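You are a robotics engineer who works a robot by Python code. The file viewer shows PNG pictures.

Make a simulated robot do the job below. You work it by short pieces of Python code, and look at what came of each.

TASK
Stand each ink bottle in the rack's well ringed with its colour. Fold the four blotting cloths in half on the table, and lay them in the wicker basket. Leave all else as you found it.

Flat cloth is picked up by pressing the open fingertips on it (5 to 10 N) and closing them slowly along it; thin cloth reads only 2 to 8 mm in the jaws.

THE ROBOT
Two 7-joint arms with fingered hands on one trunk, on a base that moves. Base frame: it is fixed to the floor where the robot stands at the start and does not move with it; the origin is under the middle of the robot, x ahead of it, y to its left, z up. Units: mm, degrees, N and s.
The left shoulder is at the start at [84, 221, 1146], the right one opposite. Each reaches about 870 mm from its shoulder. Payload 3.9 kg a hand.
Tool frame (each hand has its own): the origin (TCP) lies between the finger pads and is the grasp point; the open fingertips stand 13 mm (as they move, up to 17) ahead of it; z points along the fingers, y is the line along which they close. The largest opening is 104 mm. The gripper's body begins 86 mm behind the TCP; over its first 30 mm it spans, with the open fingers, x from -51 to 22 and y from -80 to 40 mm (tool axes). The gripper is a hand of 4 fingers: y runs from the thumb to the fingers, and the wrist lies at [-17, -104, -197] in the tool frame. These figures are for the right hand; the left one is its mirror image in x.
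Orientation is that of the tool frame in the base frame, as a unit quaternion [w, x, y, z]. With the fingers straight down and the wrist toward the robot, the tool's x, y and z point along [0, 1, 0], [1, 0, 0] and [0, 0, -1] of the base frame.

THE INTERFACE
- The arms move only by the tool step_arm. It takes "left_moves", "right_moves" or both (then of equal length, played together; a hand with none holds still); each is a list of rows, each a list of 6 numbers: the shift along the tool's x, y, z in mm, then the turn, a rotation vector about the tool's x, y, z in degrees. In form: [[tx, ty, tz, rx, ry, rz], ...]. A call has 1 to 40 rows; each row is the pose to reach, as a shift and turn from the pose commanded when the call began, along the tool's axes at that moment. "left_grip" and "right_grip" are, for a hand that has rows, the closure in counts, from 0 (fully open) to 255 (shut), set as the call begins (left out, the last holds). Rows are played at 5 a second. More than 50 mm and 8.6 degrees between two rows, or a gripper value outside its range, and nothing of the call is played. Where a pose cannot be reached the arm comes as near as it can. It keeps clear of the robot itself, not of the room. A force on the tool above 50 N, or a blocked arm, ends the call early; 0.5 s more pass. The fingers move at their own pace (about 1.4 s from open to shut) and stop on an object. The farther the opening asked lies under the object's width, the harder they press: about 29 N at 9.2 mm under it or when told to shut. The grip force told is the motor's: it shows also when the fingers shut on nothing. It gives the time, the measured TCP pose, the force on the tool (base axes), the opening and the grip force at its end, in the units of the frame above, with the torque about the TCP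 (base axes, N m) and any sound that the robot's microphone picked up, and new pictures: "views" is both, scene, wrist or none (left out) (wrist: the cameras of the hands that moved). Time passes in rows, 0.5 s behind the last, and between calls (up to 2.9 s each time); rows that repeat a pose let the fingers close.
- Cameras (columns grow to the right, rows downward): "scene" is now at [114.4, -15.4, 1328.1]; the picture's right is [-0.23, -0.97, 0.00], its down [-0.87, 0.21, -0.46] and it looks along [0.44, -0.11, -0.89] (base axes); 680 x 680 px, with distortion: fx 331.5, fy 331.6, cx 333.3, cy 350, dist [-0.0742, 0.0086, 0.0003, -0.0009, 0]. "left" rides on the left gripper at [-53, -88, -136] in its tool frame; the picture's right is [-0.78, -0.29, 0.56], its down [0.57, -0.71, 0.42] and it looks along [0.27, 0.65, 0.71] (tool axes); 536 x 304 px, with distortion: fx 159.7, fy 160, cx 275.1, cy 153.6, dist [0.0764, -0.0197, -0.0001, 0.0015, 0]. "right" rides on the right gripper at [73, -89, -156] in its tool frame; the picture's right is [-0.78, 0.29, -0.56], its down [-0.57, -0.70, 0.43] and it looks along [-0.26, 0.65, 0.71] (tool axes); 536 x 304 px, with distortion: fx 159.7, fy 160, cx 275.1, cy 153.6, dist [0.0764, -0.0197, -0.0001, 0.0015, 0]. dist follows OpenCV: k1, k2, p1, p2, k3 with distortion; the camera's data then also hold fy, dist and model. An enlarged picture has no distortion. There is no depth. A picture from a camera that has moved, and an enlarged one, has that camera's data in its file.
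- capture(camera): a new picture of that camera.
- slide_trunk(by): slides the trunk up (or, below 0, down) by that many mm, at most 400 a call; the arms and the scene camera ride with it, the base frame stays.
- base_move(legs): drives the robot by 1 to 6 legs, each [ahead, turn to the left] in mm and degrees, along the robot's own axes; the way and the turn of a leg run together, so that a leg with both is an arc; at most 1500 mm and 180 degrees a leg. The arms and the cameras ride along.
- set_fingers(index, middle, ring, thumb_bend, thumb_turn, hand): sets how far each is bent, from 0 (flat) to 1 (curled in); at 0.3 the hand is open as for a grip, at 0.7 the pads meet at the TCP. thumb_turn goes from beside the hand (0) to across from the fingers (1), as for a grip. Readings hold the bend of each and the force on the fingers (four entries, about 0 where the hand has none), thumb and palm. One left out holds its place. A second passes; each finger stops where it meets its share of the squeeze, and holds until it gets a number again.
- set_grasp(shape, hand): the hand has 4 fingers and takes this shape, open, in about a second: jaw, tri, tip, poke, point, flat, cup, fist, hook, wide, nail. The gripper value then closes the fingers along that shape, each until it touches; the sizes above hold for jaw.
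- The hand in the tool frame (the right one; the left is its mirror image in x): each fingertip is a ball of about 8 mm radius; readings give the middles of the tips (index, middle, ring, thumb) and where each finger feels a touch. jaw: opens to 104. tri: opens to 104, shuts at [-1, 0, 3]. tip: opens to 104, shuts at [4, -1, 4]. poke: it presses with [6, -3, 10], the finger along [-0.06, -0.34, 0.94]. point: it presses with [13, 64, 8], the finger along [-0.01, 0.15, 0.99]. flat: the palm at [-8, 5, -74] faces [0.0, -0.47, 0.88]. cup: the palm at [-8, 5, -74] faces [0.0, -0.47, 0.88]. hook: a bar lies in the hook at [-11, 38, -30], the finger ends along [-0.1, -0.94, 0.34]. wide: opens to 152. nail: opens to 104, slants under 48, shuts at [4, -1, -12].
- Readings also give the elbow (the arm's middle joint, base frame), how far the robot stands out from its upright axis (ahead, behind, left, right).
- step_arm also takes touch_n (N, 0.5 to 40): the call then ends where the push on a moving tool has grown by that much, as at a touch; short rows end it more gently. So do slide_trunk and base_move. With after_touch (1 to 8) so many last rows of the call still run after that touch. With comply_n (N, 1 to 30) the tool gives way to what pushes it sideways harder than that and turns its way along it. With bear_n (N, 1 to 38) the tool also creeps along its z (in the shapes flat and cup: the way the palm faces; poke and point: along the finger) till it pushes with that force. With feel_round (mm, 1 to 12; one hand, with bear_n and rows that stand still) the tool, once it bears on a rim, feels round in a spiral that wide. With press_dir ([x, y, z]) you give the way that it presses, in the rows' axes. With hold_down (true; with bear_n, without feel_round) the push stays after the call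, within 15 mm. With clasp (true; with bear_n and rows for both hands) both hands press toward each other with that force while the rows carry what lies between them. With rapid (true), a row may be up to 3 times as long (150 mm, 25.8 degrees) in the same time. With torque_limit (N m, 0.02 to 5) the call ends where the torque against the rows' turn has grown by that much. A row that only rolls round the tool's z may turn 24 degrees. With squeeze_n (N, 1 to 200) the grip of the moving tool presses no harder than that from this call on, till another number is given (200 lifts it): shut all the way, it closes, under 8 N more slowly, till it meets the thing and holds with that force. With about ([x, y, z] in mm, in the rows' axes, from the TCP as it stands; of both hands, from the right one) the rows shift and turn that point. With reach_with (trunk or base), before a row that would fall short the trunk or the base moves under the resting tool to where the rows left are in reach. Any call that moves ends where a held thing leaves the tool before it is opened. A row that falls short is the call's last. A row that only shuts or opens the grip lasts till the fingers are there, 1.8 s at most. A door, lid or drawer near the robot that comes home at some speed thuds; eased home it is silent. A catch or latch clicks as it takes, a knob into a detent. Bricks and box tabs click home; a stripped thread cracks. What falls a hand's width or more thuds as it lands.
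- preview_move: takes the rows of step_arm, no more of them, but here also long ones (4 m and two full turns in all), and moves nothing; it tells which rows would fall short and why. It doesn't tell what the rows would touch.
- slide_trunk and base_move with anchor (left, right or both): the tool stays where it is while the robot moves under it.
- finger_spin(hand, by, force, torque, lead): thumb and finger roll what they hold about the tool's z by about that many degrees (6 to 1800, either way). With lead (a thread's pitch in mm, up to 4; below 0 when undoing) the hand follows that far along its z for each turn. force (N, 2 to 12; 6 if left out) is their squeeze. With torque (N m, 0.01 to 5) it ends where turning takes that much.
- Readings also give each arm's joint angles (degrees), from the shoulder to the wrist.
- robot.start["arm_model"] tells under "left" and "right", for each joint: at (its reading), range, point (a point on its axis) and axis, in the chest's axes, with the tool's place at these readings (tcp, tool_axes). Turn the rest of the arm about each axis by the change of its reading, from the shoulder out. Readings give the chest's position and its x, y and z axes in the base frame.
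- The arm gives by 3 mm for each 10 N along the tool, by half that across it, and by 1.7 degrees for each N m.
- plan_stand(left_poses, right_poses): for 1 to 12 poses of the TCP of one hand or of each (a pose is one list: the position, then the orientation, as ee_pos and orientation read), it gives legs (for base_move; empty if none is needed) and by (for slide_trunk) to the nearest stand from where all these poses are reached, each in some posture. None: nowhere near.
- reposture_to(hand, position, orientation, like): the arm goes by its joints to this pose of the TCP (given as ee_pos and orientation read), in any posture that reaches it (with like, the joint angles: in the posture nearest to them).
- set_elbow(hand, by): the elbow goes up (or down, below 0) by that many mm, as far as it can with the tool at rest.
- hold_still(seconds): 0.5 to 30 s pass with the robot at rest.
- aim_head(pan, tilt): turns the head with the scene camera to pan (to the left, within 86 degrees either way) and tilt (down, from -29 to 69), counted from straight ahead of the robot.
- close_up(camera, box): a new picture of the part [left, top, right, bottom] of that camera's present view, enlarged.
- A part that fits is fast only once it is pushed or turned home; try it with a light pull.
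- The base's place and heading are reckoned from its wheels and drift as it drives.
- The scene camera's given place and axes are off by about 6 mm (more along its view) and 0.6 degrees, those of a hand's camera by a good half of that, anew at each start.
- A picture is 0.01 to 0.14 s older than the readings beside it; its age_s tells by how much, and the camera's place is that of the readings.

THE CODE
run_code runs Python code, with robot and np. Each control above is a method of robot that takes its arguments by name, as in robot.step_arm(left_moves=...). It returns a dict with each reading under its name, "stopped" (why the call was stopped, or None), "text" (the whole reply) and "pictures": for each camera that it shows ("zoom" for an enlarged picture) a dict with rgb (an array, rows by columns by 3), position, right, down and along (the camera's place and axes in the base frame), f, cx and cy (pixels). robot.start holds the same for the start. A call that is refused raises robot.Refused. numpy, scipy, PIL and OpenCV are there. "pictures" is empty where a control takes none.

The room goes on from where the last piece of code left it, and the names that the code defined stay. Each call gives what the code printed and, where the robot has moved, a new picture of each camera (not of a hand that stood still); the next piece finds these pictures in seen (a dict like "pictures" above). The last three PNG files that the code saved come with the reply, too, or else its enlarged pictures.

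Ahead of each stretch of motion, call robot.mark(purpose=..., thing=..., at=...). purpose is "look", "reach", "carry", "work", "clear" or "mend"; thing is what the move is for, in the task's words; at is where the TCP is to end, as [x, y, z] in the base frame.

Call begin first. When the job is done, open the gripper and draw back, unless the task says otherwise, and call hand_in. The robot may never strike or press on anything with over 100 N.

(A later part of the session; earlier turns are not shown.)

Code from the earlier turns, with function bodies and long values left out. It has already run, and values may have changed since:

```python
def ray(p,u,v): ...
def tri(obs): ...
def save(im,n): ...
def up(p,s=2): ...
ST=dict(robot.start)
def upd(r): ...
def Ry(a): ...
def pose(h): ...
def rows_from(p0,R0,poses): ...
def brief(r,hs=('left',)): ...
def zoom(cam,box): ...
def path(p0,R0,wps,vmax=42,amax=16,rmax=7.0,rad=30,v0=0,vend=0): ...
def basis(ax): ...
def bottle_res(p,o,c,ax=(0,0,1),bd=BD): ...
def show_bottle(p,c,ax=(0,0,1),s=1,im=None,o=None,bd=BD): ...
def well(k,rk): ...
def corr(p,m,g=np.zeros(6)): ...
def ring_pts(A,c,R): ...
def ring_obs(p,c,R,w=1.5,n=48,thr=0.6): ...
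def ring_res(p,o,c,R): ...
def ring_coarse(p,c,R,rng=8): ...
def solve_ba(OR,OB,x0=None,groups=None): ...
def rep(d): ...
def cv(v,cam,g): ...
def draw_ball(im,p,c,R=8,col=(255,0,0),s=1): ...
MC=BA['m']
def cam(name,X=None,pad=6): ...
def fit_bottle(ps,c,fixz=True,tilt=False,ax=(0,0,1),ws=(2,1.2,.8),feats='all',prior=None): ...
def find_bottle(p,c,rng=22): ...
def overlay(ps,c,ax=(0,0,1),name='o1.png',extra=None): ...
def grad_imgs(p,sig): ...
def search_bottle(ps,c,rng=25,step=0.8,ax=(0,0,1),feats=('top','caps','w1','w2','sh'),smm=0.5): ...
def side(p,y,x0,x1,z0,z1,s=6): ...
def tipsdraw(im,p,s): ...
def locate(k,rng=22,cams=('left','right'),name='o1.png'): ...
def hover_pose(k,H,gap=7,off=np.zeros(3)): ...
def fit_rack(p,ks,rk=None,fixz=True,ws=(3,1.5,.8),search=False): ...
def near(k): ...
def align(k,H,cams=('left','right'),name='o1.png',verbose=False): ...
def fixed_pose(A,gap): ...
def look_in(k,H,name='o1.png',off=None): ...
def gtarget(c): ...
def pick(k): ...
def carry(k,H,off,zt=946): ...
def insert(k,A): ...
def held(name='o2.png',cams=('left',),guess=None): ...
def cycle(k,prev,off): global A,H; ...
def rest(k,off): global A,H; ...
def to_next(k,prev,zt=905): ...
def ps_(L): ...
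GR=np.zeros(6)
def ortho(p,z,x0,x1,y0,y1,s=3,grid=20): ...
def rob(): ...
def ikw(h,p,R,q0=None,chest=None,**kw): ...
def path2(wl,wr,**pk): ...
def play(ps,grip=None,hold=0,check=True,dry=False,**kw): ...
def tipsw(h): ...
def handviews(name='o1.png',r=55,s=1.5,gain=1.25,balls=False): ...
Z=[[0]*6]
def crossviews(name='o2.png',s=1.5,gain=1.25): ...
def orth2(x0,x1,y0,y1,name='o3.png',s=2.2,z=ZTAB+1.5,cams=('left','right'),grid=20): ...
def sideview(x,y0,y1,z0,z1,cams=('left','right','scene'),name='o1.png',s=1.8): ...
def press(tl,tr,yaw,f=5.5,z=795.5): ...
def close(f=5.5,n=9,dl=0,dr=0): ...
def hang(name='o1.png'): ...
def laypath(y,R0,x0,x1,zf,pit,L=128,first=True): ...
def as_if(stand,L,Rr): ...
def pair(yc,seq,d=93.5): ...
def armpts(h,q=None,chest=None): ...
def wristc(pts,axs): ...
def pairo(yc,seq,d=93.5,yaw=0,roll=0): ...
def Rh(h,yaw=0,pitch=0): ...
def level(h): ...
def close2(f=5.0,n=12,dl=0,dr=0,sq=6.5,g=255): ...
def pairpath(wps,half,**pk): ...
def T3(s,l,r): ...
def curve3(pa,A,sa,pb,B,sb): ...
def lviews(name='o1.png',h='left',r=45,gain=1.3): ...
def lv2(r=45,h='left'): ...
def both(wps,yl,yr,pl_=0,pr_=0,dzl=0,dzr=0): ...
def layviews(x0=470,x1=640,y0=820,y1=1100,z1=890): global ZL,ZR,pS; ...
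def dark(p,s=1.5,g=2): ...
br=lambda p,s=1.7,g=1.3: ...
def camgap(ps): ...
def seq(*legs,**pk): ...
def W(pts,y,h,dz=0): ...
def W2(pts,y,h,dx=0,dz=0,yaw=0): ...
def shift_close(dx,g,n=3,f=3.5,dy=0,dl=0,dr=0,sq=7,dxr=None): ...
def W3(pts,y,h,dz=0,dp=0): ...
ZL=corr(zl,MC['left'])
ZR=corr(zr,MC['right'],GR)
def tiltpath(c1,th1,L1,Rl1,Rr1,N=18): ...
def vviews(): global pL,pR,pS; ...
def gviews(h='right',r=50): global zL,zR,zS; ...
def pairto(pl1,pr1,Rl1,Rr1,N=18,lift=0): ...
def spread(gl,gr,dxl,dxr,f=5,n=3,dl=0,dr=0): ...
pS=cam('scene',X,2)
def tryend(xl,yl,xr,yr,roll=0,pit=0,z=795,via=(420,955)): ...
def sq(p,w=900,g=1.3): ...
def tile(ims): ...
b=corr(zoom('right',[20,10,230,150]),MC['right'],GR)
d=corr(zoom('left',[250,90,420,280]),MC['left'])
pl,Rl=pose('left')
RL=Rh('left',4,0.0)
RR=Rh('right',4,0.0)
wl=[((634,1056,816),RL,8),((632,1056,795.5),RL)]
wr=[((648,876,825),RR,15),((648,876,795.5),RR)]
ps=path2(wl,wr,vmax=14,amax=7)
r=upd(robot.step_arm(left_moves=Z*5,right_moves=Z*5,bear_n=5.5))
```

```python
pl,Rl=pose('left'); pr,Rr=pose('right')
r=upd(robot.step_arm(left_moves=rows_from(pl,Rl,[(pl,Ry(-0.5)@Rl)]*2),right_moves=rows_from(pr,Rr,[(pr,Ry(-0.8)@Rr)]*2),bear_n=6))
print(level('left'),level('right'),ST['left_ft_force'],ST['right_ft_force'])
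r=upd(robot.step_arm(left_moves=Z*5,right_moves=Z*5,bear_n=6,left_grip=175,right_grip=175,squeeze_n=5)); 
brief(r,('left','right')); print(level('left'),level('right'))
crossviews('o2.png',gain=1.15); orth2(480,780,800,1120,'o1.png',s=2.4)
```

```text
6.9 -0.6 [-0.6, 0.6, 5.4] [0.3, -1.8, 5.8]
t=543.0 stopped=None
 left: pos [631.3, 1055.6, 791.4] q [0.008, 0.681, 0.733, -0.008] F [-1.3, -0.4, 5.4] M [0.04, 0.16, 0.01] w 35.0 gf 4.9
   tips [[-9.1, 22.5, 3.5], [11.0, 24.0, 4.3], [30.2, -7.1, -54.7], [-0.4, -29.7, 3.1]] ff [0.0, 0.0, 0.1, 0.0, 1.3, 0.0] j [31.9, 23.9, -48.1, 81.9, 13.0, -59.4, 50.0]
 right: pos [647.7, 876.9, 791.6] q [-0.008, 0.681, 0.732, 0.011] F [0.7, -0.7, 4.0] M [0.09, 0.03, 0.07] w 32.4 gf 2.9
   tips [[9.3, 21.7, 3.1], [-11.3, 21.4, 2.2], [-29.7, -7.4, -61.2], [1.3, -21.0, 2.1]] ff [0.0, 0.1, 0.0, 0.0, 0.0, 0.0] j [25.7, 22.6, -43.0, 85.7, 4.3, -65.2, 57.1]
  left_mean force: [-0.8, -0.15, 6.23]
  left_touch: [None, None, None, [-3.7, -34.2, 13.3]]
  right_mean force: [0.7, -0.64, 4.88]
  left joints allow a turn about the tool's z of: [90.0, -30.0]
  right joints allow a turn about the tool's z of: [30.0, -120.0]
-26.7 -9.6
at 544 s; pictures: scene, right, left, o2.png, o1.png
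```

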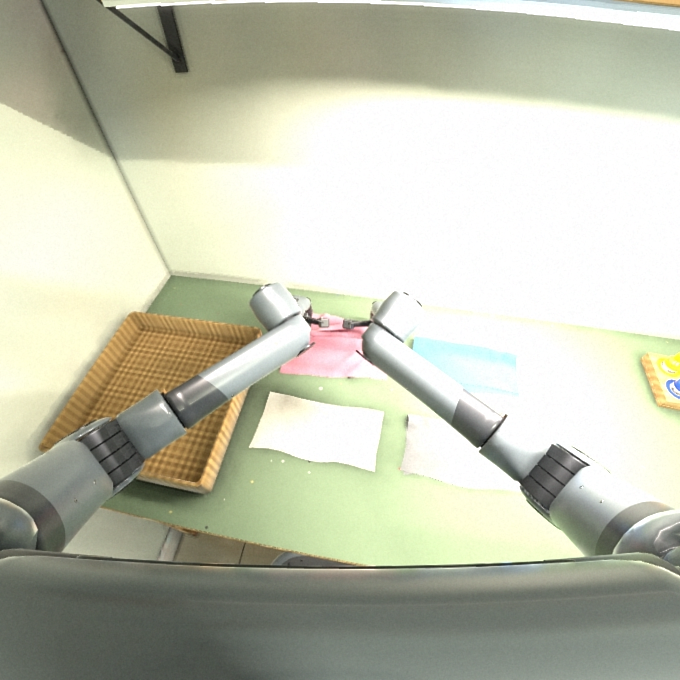

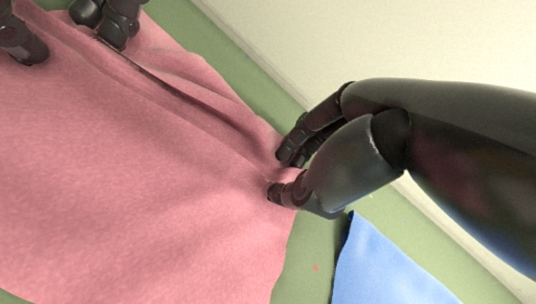

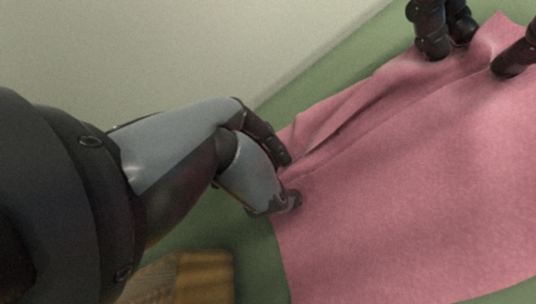

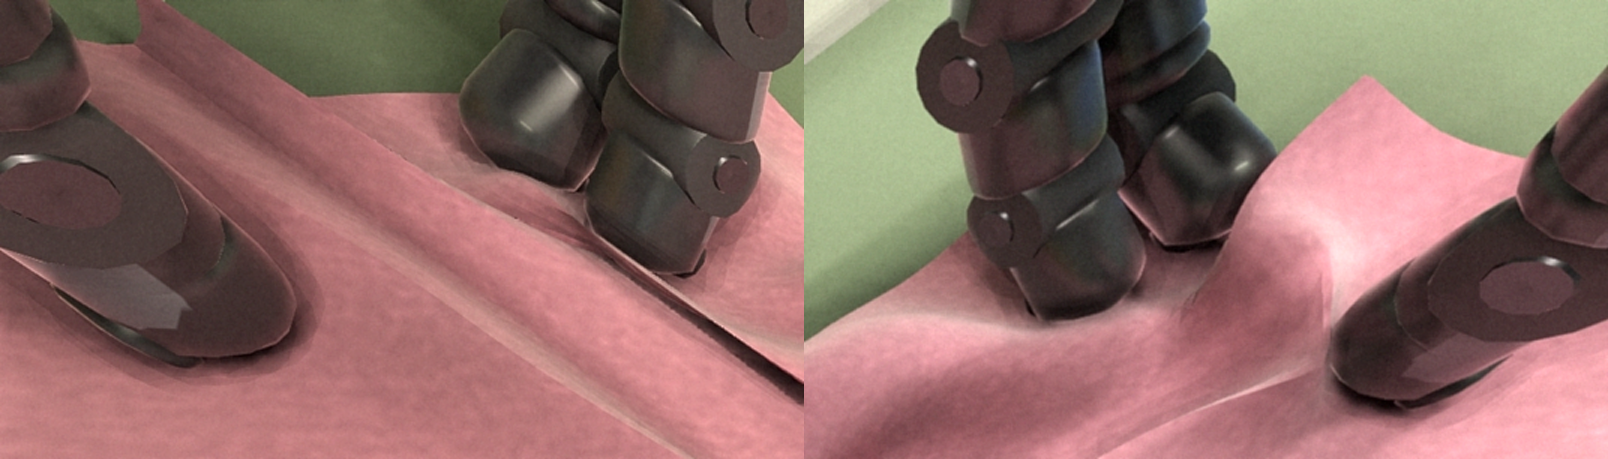

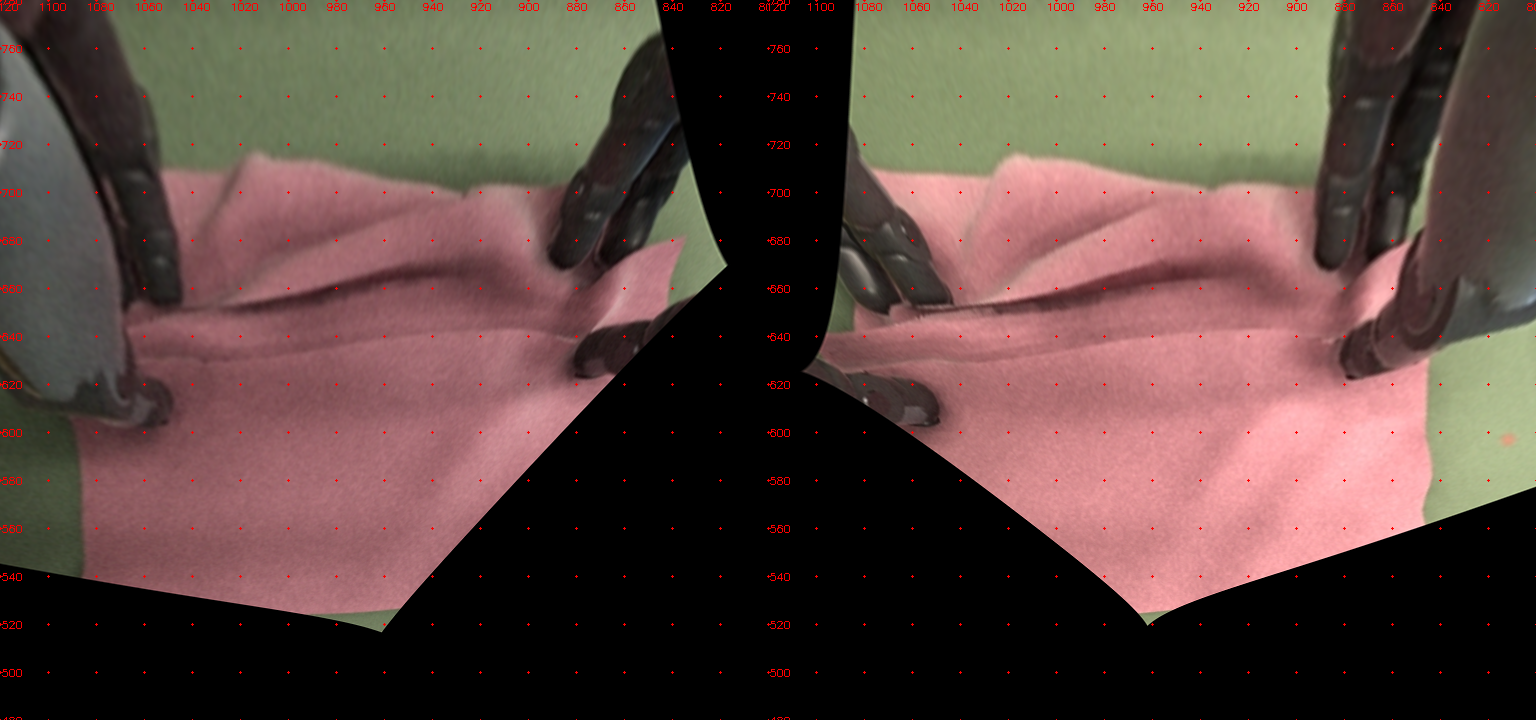

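```python
r=close2(6.0,6,0.0,-0.4,7); 
r=close2(4.0,2,0,0,20)
robot.mark(purpose='mend',thing='pink blotting cloth',at=[628.,1054.,832.])
ps=path2([((630,1054,832),Rh('left',4,0))],[((645,878,833),Rh('right',4,2))],vmax=10,amax=4)
r=play(ps); brief(r,('left','right'))
crossviews('o2.png',gain=1.15); orth2(480,780,800,1120,'o1.png',s=2.4)
```

```text
t=545.5 stopped=None
 left: pos [633.2, 1055.6, 789.7] q [0.011, 0.68, 0.733, -0.006] F [2.5, 0.1, 5.5] M [-0.02, -0.05, 0.0] w 13.4 gf 6.5
   tips [[-8.1, 10.2, 2.3], [11.9, 10.5, 2.2], [30.1, -3.5, -64.0], [-1.1, -10.7, 1.2]] ff [0.0, 0.1, 0.0, 0.1, 0.0, 0.0] j [31.7, 23.8, -48.1, 81.6, 12.4, -58.7, 50.4]
 right: pos [648.8, 876.8, 791.1] q [-0.004, 0.682, 0.731, 0.015] F [2.0, 0.0, 4.3] M [0.11, -0.03, 0.05] w 14.2 gf 6.6
   tips [[8.3, 12.7, 2.9], [-10.7, 11.0, 1.8], [-29.8, -5.2, -63.9], [0.6, -8.3, 1.0]] ff [0.0, 0.0, 0.0, 0.1, 0.0, 0.0] j [25.5, 22.6, -43.1, 85.7, 3.4, -64.9, 57.6]
  left_mean force: [2.13, -0.02, 5.02]
  right_mean force: [2.19, -0.3, 5.29]
  left joints allow a turn about the tool's z of: [90.0, -30.0]
  right joints allow a turn about the tool's z of: [30.0, -120.0]
t=546.4 stopped=None
 left: pos [632.4, 1055.5, 791.1] q [0.011, 0.681, 0.732, -0.006] F [1.0, -0.3, 5.8] M [0.01, -0.01, -0.01] w 5.6 gf 20.2
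   tips [[-8.5, 8.9, 4.2], [11.5, 5.6, 2.8], [30.1, -3.5, -64.0], [-2.0, -7.0, 0.1]] ff [0.1, 0.1, 0.0, 0.0, 0.1, 0.0] j [31.7, 23.9, -48.1, 81.8, 12.5, -58.9, 50.3]
 right: pos [648.2, 876.8, 791.3] q [-0.004, 0.682, 0.731, 0.015] F [1.8, -0.1, 5.4] M [0.12, -0.01, 0.06] w 7.2 gf 19.9
   tips [[8.4, 10.8, 2.6], [-11.1, 7.0, 1.7], [-29.8, -5.2, -63.9], [1.3, -5.8, 0.5]] ff [0.0, 0.1, 0.0, 0.0, 0.0, 0.0] j [25.5, 22.6, -43.0, 85.8, 3.5, -64.9, 57.5]
  left_mean force: [1.38, -0.27, 5.71]
  right_mean force: [1.56, -0.09, 5.06]
  left joints allow a turn about the tool's z of: [90.0, -30.0]
  right joints allow a turn about the tool's z of: [30.0, -120.0]
t=548.3 stopped=None
 left: pos [630.2, 1054.4, 828.3] q [0.006, 0.68, 0.733, -0.011] F [0.1, 0.1, 0.0] M [-0.01, 0.01, -0.02] w 1.6 gf 20.3
   tips [[-7.1, 7.9, 3.9], [11.5, 4.8, 1.5], [30.1, -3.5, -64.0], [-2.0, -7.0, 0.1]] ff [0.1, 0.0, 0.1, 0.0, 0.1, 0.0] j [32.6, 25.3, -45.9, 87.8, 15.1, -65.3, 48.9]
 right: pos [645.3, 877.0, 829.5] q [-0.022, 0.683, 0.73, -0.009] F [0.4, -0.6, -0.1] M [0.08, 0.04, 0.05] w 4.8 gf 20.1
   tips [[7.9, 10.0, 4.3], [-11.1, 7.0, 1.7], [-29.8, -5.2, -63.9], [-0.4, -6.7, 0.8]] ff [0.0, 0.1, 0.1, 0.0, 0.1, 0.0] j [27.7, 23.1, -40.3, 90.7, 8.8, -73.6, 54.0]
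  left joints allow a turn about the tool's z of: [100.0, -30.0]
  right joints allow a turn about the tool's z of: [30.0, -120.0]
at 548 s; pictures: scene, right, left, o2.png, o1.png
```

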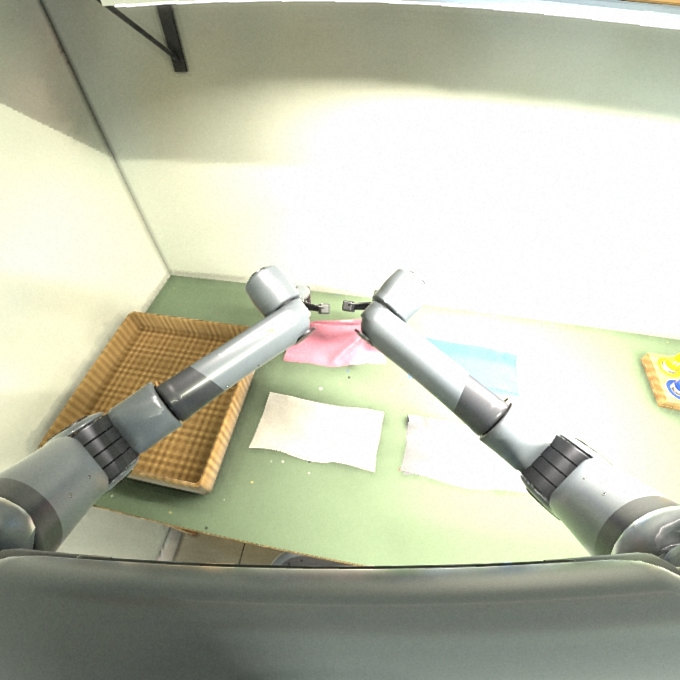

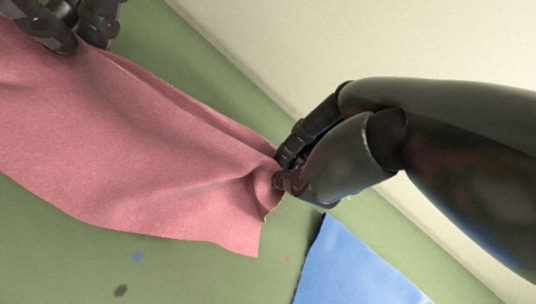

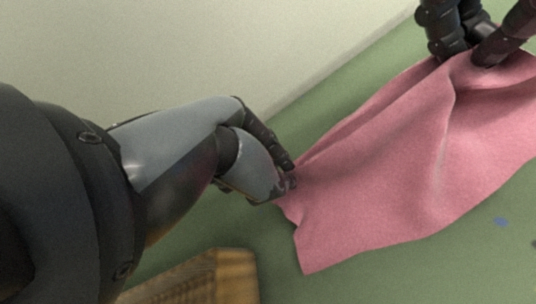

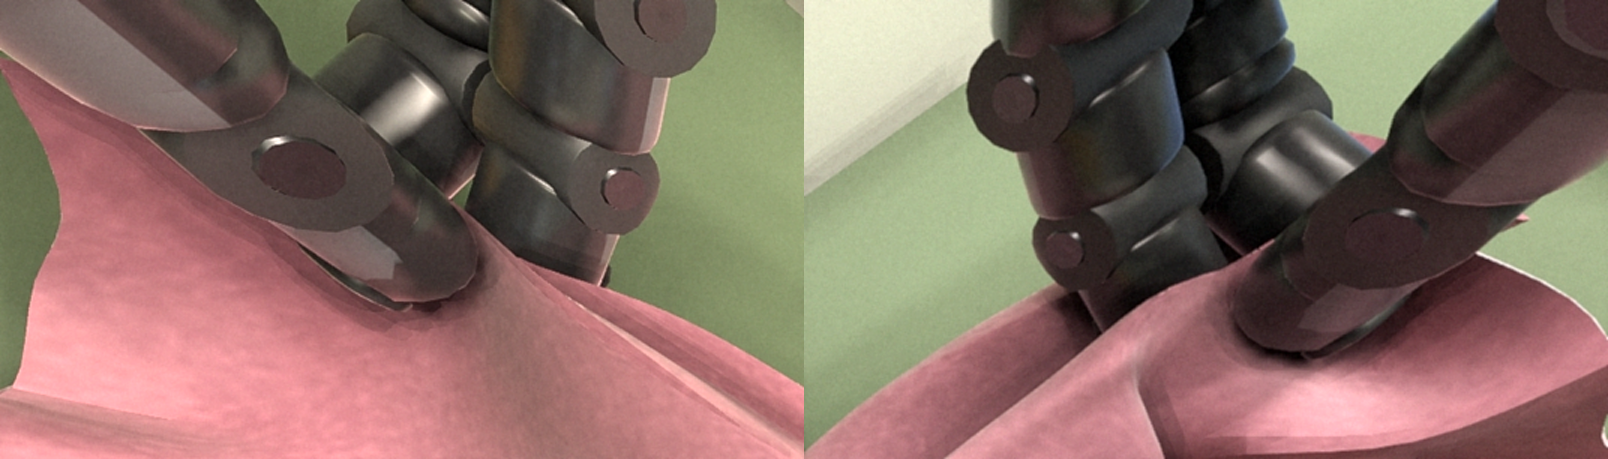

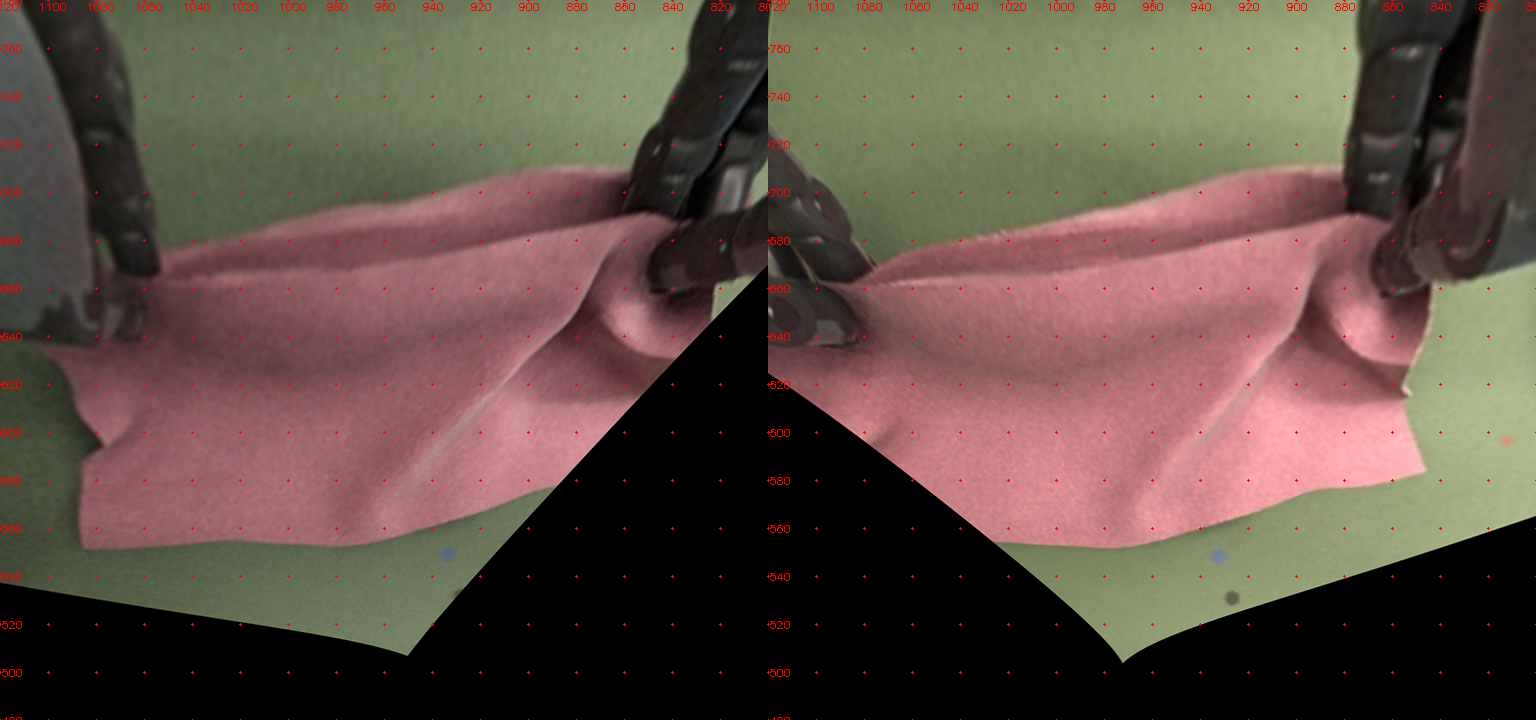

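```python
robot.mark(purpose='mend',thing='pink blotting cloth',at=[560.,1054.,930.])
yl,yr=1054.,878.
wl=[((622,yl,900),Rh('left',2,3),25),((570,yl,930),Rh('left',0,12))]
wr=[((632,yr,900),Rh('right',2,5),25),((570,yr,930),Rh('right',0,14))]
ps=path2(wl,wr,vmax=18,amax=4,rmax=3); print(camgap(ps),np.round([np.linalg.norm(a[0]-b[0]) for a,b in zip(ps['left'],ps['right'])]))
r=play(ps,hold=2); brief(r,('left','right'))
layviews(520,620,830,1100,935)
```

```text
62 [178. 178. 178. 177. 177. 177. 176. 176. 176. 176. 176. 176. 176.]
t=551.4 stopped=None
 left: pos [569.5, 1053.7, 930.2] q [-0.07, 0.702, 0.704, -0.081] F [0.2, 0.2, 0.2] M [-0.01, 0.04, -0.02] w 0.8 gf 20.4
   tips [[-7.1, 7.9, 3.9], [11.5, 4.8, 1.5], [30.1, -3.5, -64.0], [-2.1, -7.7, 1.5]] ff [0.0, 0.0, 0.0, 0.0, 0.0, 0.0] j [36.4, 30.5, -38.6, 105.4, 32.3, -90.8, 43.2]
 right: pos [570.0, 878.6, 930.2] q [-0.099, 0.701, 0.701, -0.081] F [0.6, -0.6, -0.2] M [0.09, 0.07, 0.03] w 4.8 gf 19.8
   tips [[7.9, 10.0, 4.3], [-11.1, 7.0, 1.7], [-29.8, -5.2, -63.9], [-0.4, -6.7, 0.8]] ff [0.0, 0.0, 0.1, 0.0, 0.1, 0.0] j [29.5, 21.5, -33.3, 108.8, 19.0, -103.4, 55.5]
  left_mean force: [0.18, 0.04, 0.25]
  right_mean force: [0.4, -0.63, -0.07]
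  left joints allow a turn about the tool's z of: [130.0, -20.0]
  right joints allow a turn about the tool's z of: [20.0, -180.0]
at 551 s; pictures: scene, right, left, o3.png, o1.png, o2.png
```

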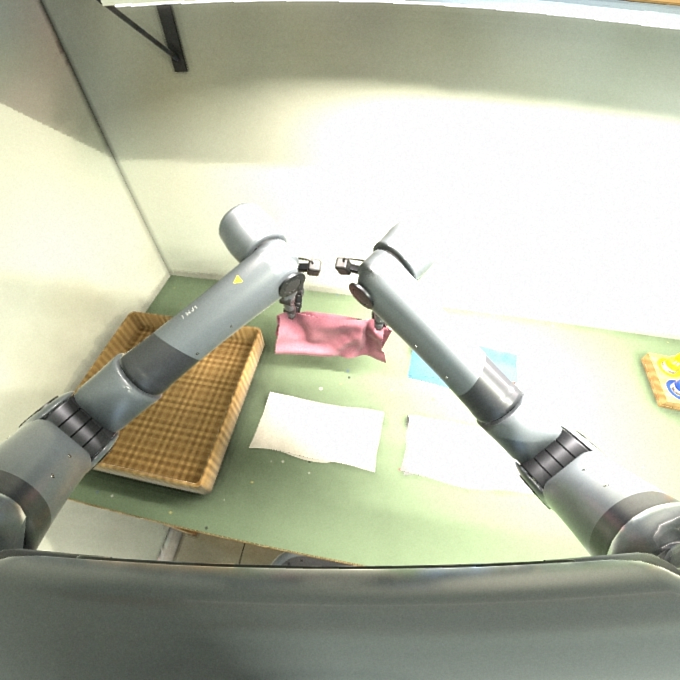

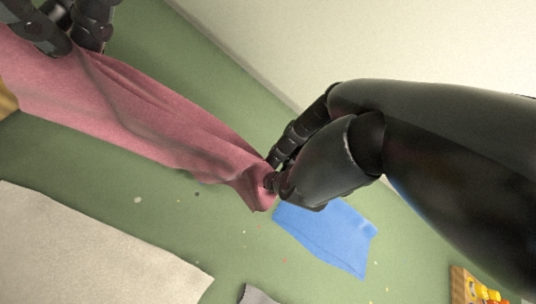

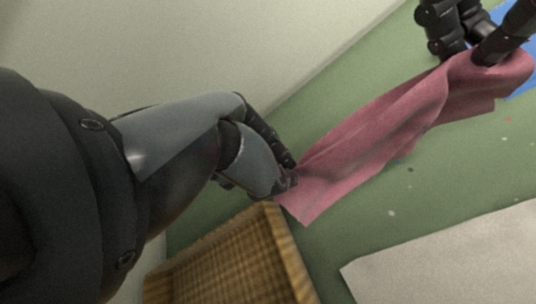

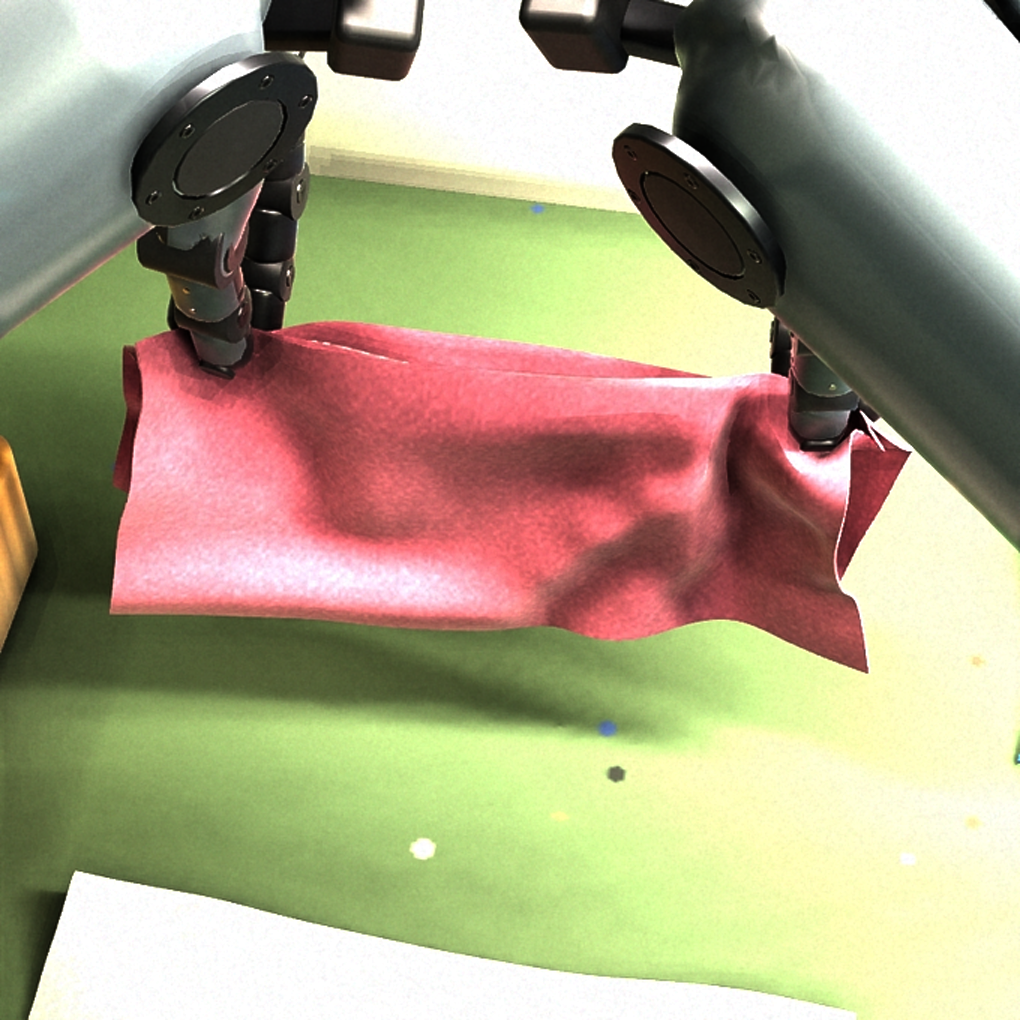

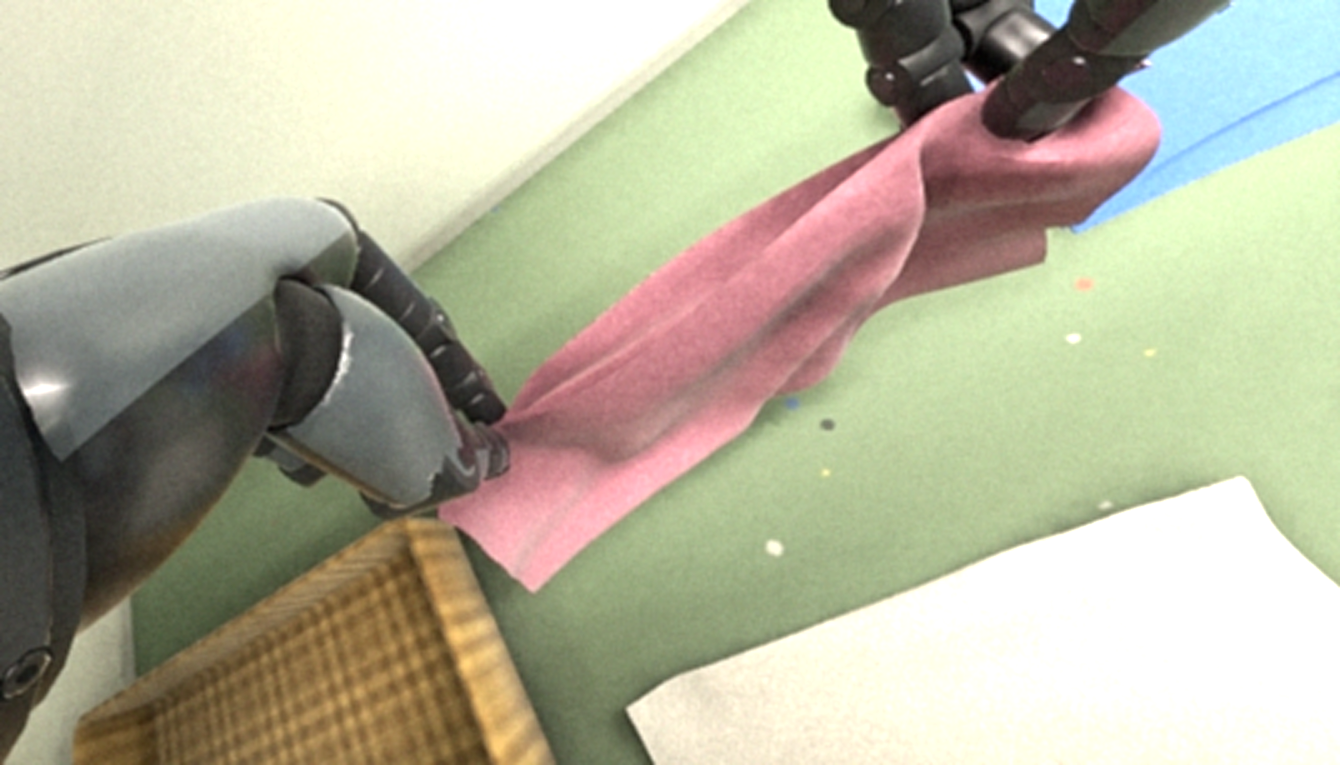

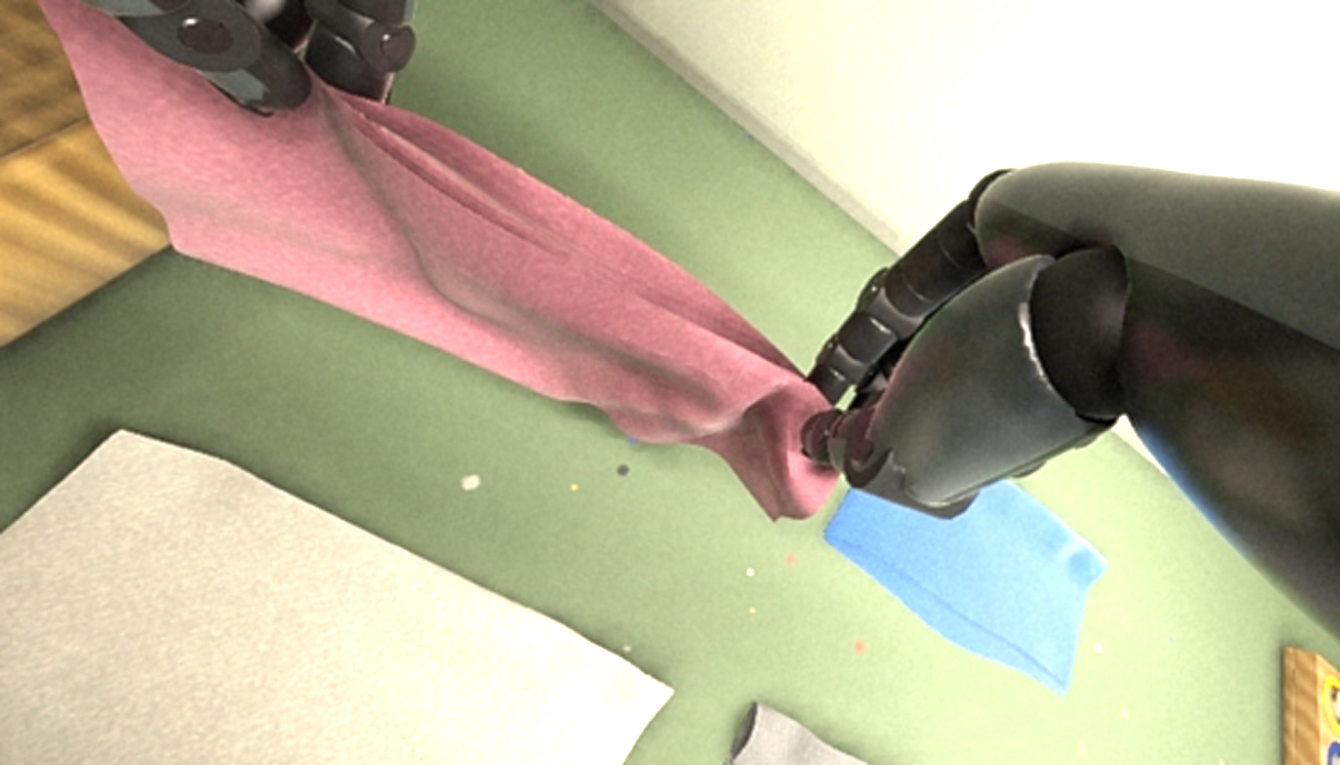

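```python
print('NL',tri([(pS,110/1.5,613/1.5),(ZL,532/2.5,592/2.5),(ZR,175/2.5,250/2.5)]))
print('NR',tri([(pS,868/1.5,673/1.5),(ZL,1045/2.5,261/2.5),(ZR,777/2.5,520/2.5)]))
XR=np.array([(x,y,z) for x in (545,600) for y in (835,900) for z in (840,940)],float)
XL=np.array([(x,y,z) for x in (545,600) for y in (1040,1105) for z in (840,940)],float)
sR=cam('scene',XR,0); sL=cam('scene',XL,0)
save(np.hstack([np.clip(up(sL,1.25)*1.1,0,255).astype(np.uint8),np.clip(up(sR,1.25)*1.1,0,255).astype(np.uint8)]),'o3.png')
for y in (1085,1090,1095):
    o,d=ray(pS,115/1.5,485/1.5); print(y,(o+d*(y-o[1])/d[1]).round())
for x in (570,585,600):
    o,d=ray(pS,910/1.5,452/1.5); o2,d2=ray(pS,840/1.5,580/1.5); print(x,(o+d*(x-o[0])/d[0]).round(),(o2+d2*(x-o2[0])/d2[0]).round())
```

```text
NL (array([ 521.03, 1086.75,  847.73]), [1.3, 1.4, 1.3])
NR (array([540.81, 851.08, 842.91]), [1.3, 0.5, 1.8])
1085 [ 543. 1085.  883.]
1090 [ 553. 1090.  869.]
1095 [ 564. 1095.  855.]
570 [570. 851. 913.] [570. 864. 848.]
585 [585. 850. 896.] [585. 863. 828.]
600 [600. 848. 878.] [600. 862. 809.]
at 551 s; pictures: o3.png
```

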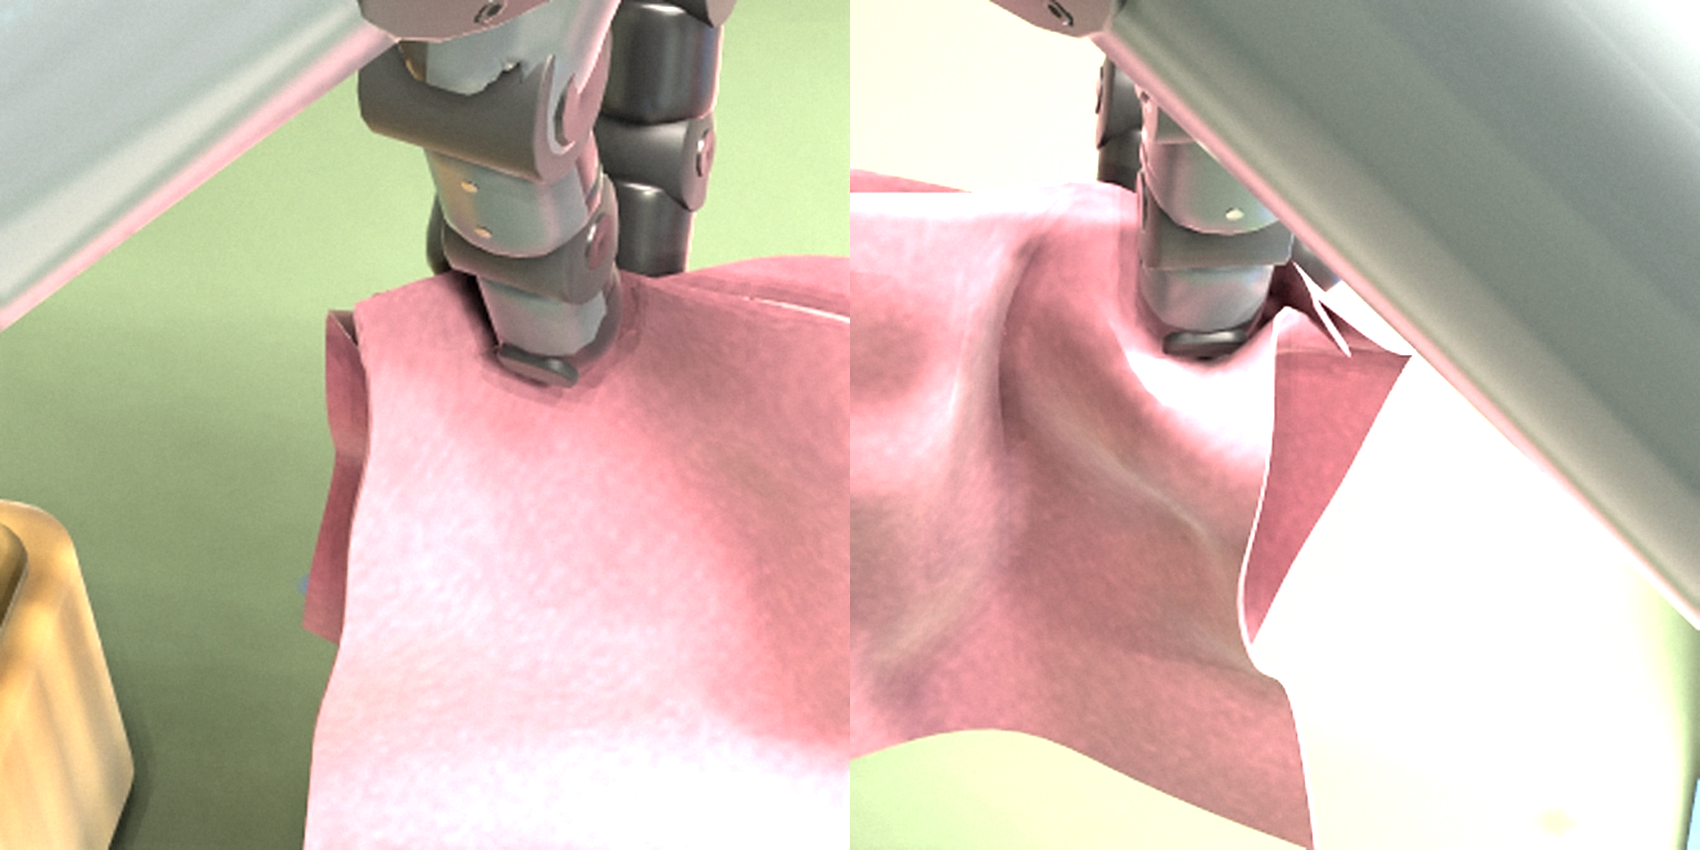

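```python
robot.mark(purpose='work',thing='pink blotting cloth',at=[640.,1054.,812.])
A=[(528,885,10)]
B=[(548,866,10,12),(585,850,10,20),(622,826,12,15),(642,812,12)]
ps=seq((W3(A,yl,'left'),W3(A,yr,'right',0,3)),(W3(B,yl,'left'),W3(B,yr,'right',0,5)),vmax=14,amax=5,rmax=3)
print(len(ps['left']),camgap(ps))
r=play(ps,hold=1); brief(r,('left','right'))
layviews(500,680,830,1100,820)
```

```text
21 61
t=556.0 stopped=None
 left: pos [641.8, 1053.6, 811.7] q [-0.07, 0.703, 0.702, -0.086] F [0.1, 0.1, -0.1] M [-0.01, 0.01, -0.01] w 0.8 gf 20.0
   tips [[-7.1, 7.9, 3.9], [11.5, 4.8, 1.5], [30.1, -3.5, -64.0], [-2.1, -7.7, 1.5]] ff [0.0, 0.1, 0.0, 0.0, 0.0, 0.0] j [41.5, 20.9, -45.1, 73.9, 30.2, -69.4, 37.0]
 right: pos [642.1, 878.0, 812.3] q [-0.117, 0.702, 0.696, -0.098] F [0.1, -0.5, 0.0] M [0.07, 0.02, 0.01] w 4.8 gf 20.2
   tips [[7.9, 10.0, 4.3], [-11.1, 7.0, 1.7], [-29.8, -5.2, -63.9], [-0.4, -6.7, 0.8]] ff [0.0, 0.0, 0.0, 0.0, 0.1, 0.0] j [34.4, 18.7, -37.0, 79.5, 21.2, -81.9, 51.2]
  left joints allow a turn about the tool's z of: [70.0, -20.0]
  right joints allow a turn about the tool's z of: [30.0, -90.0]
at 556 s; pictures: scene, right, left, o3.png, o1.png, o2.png
```

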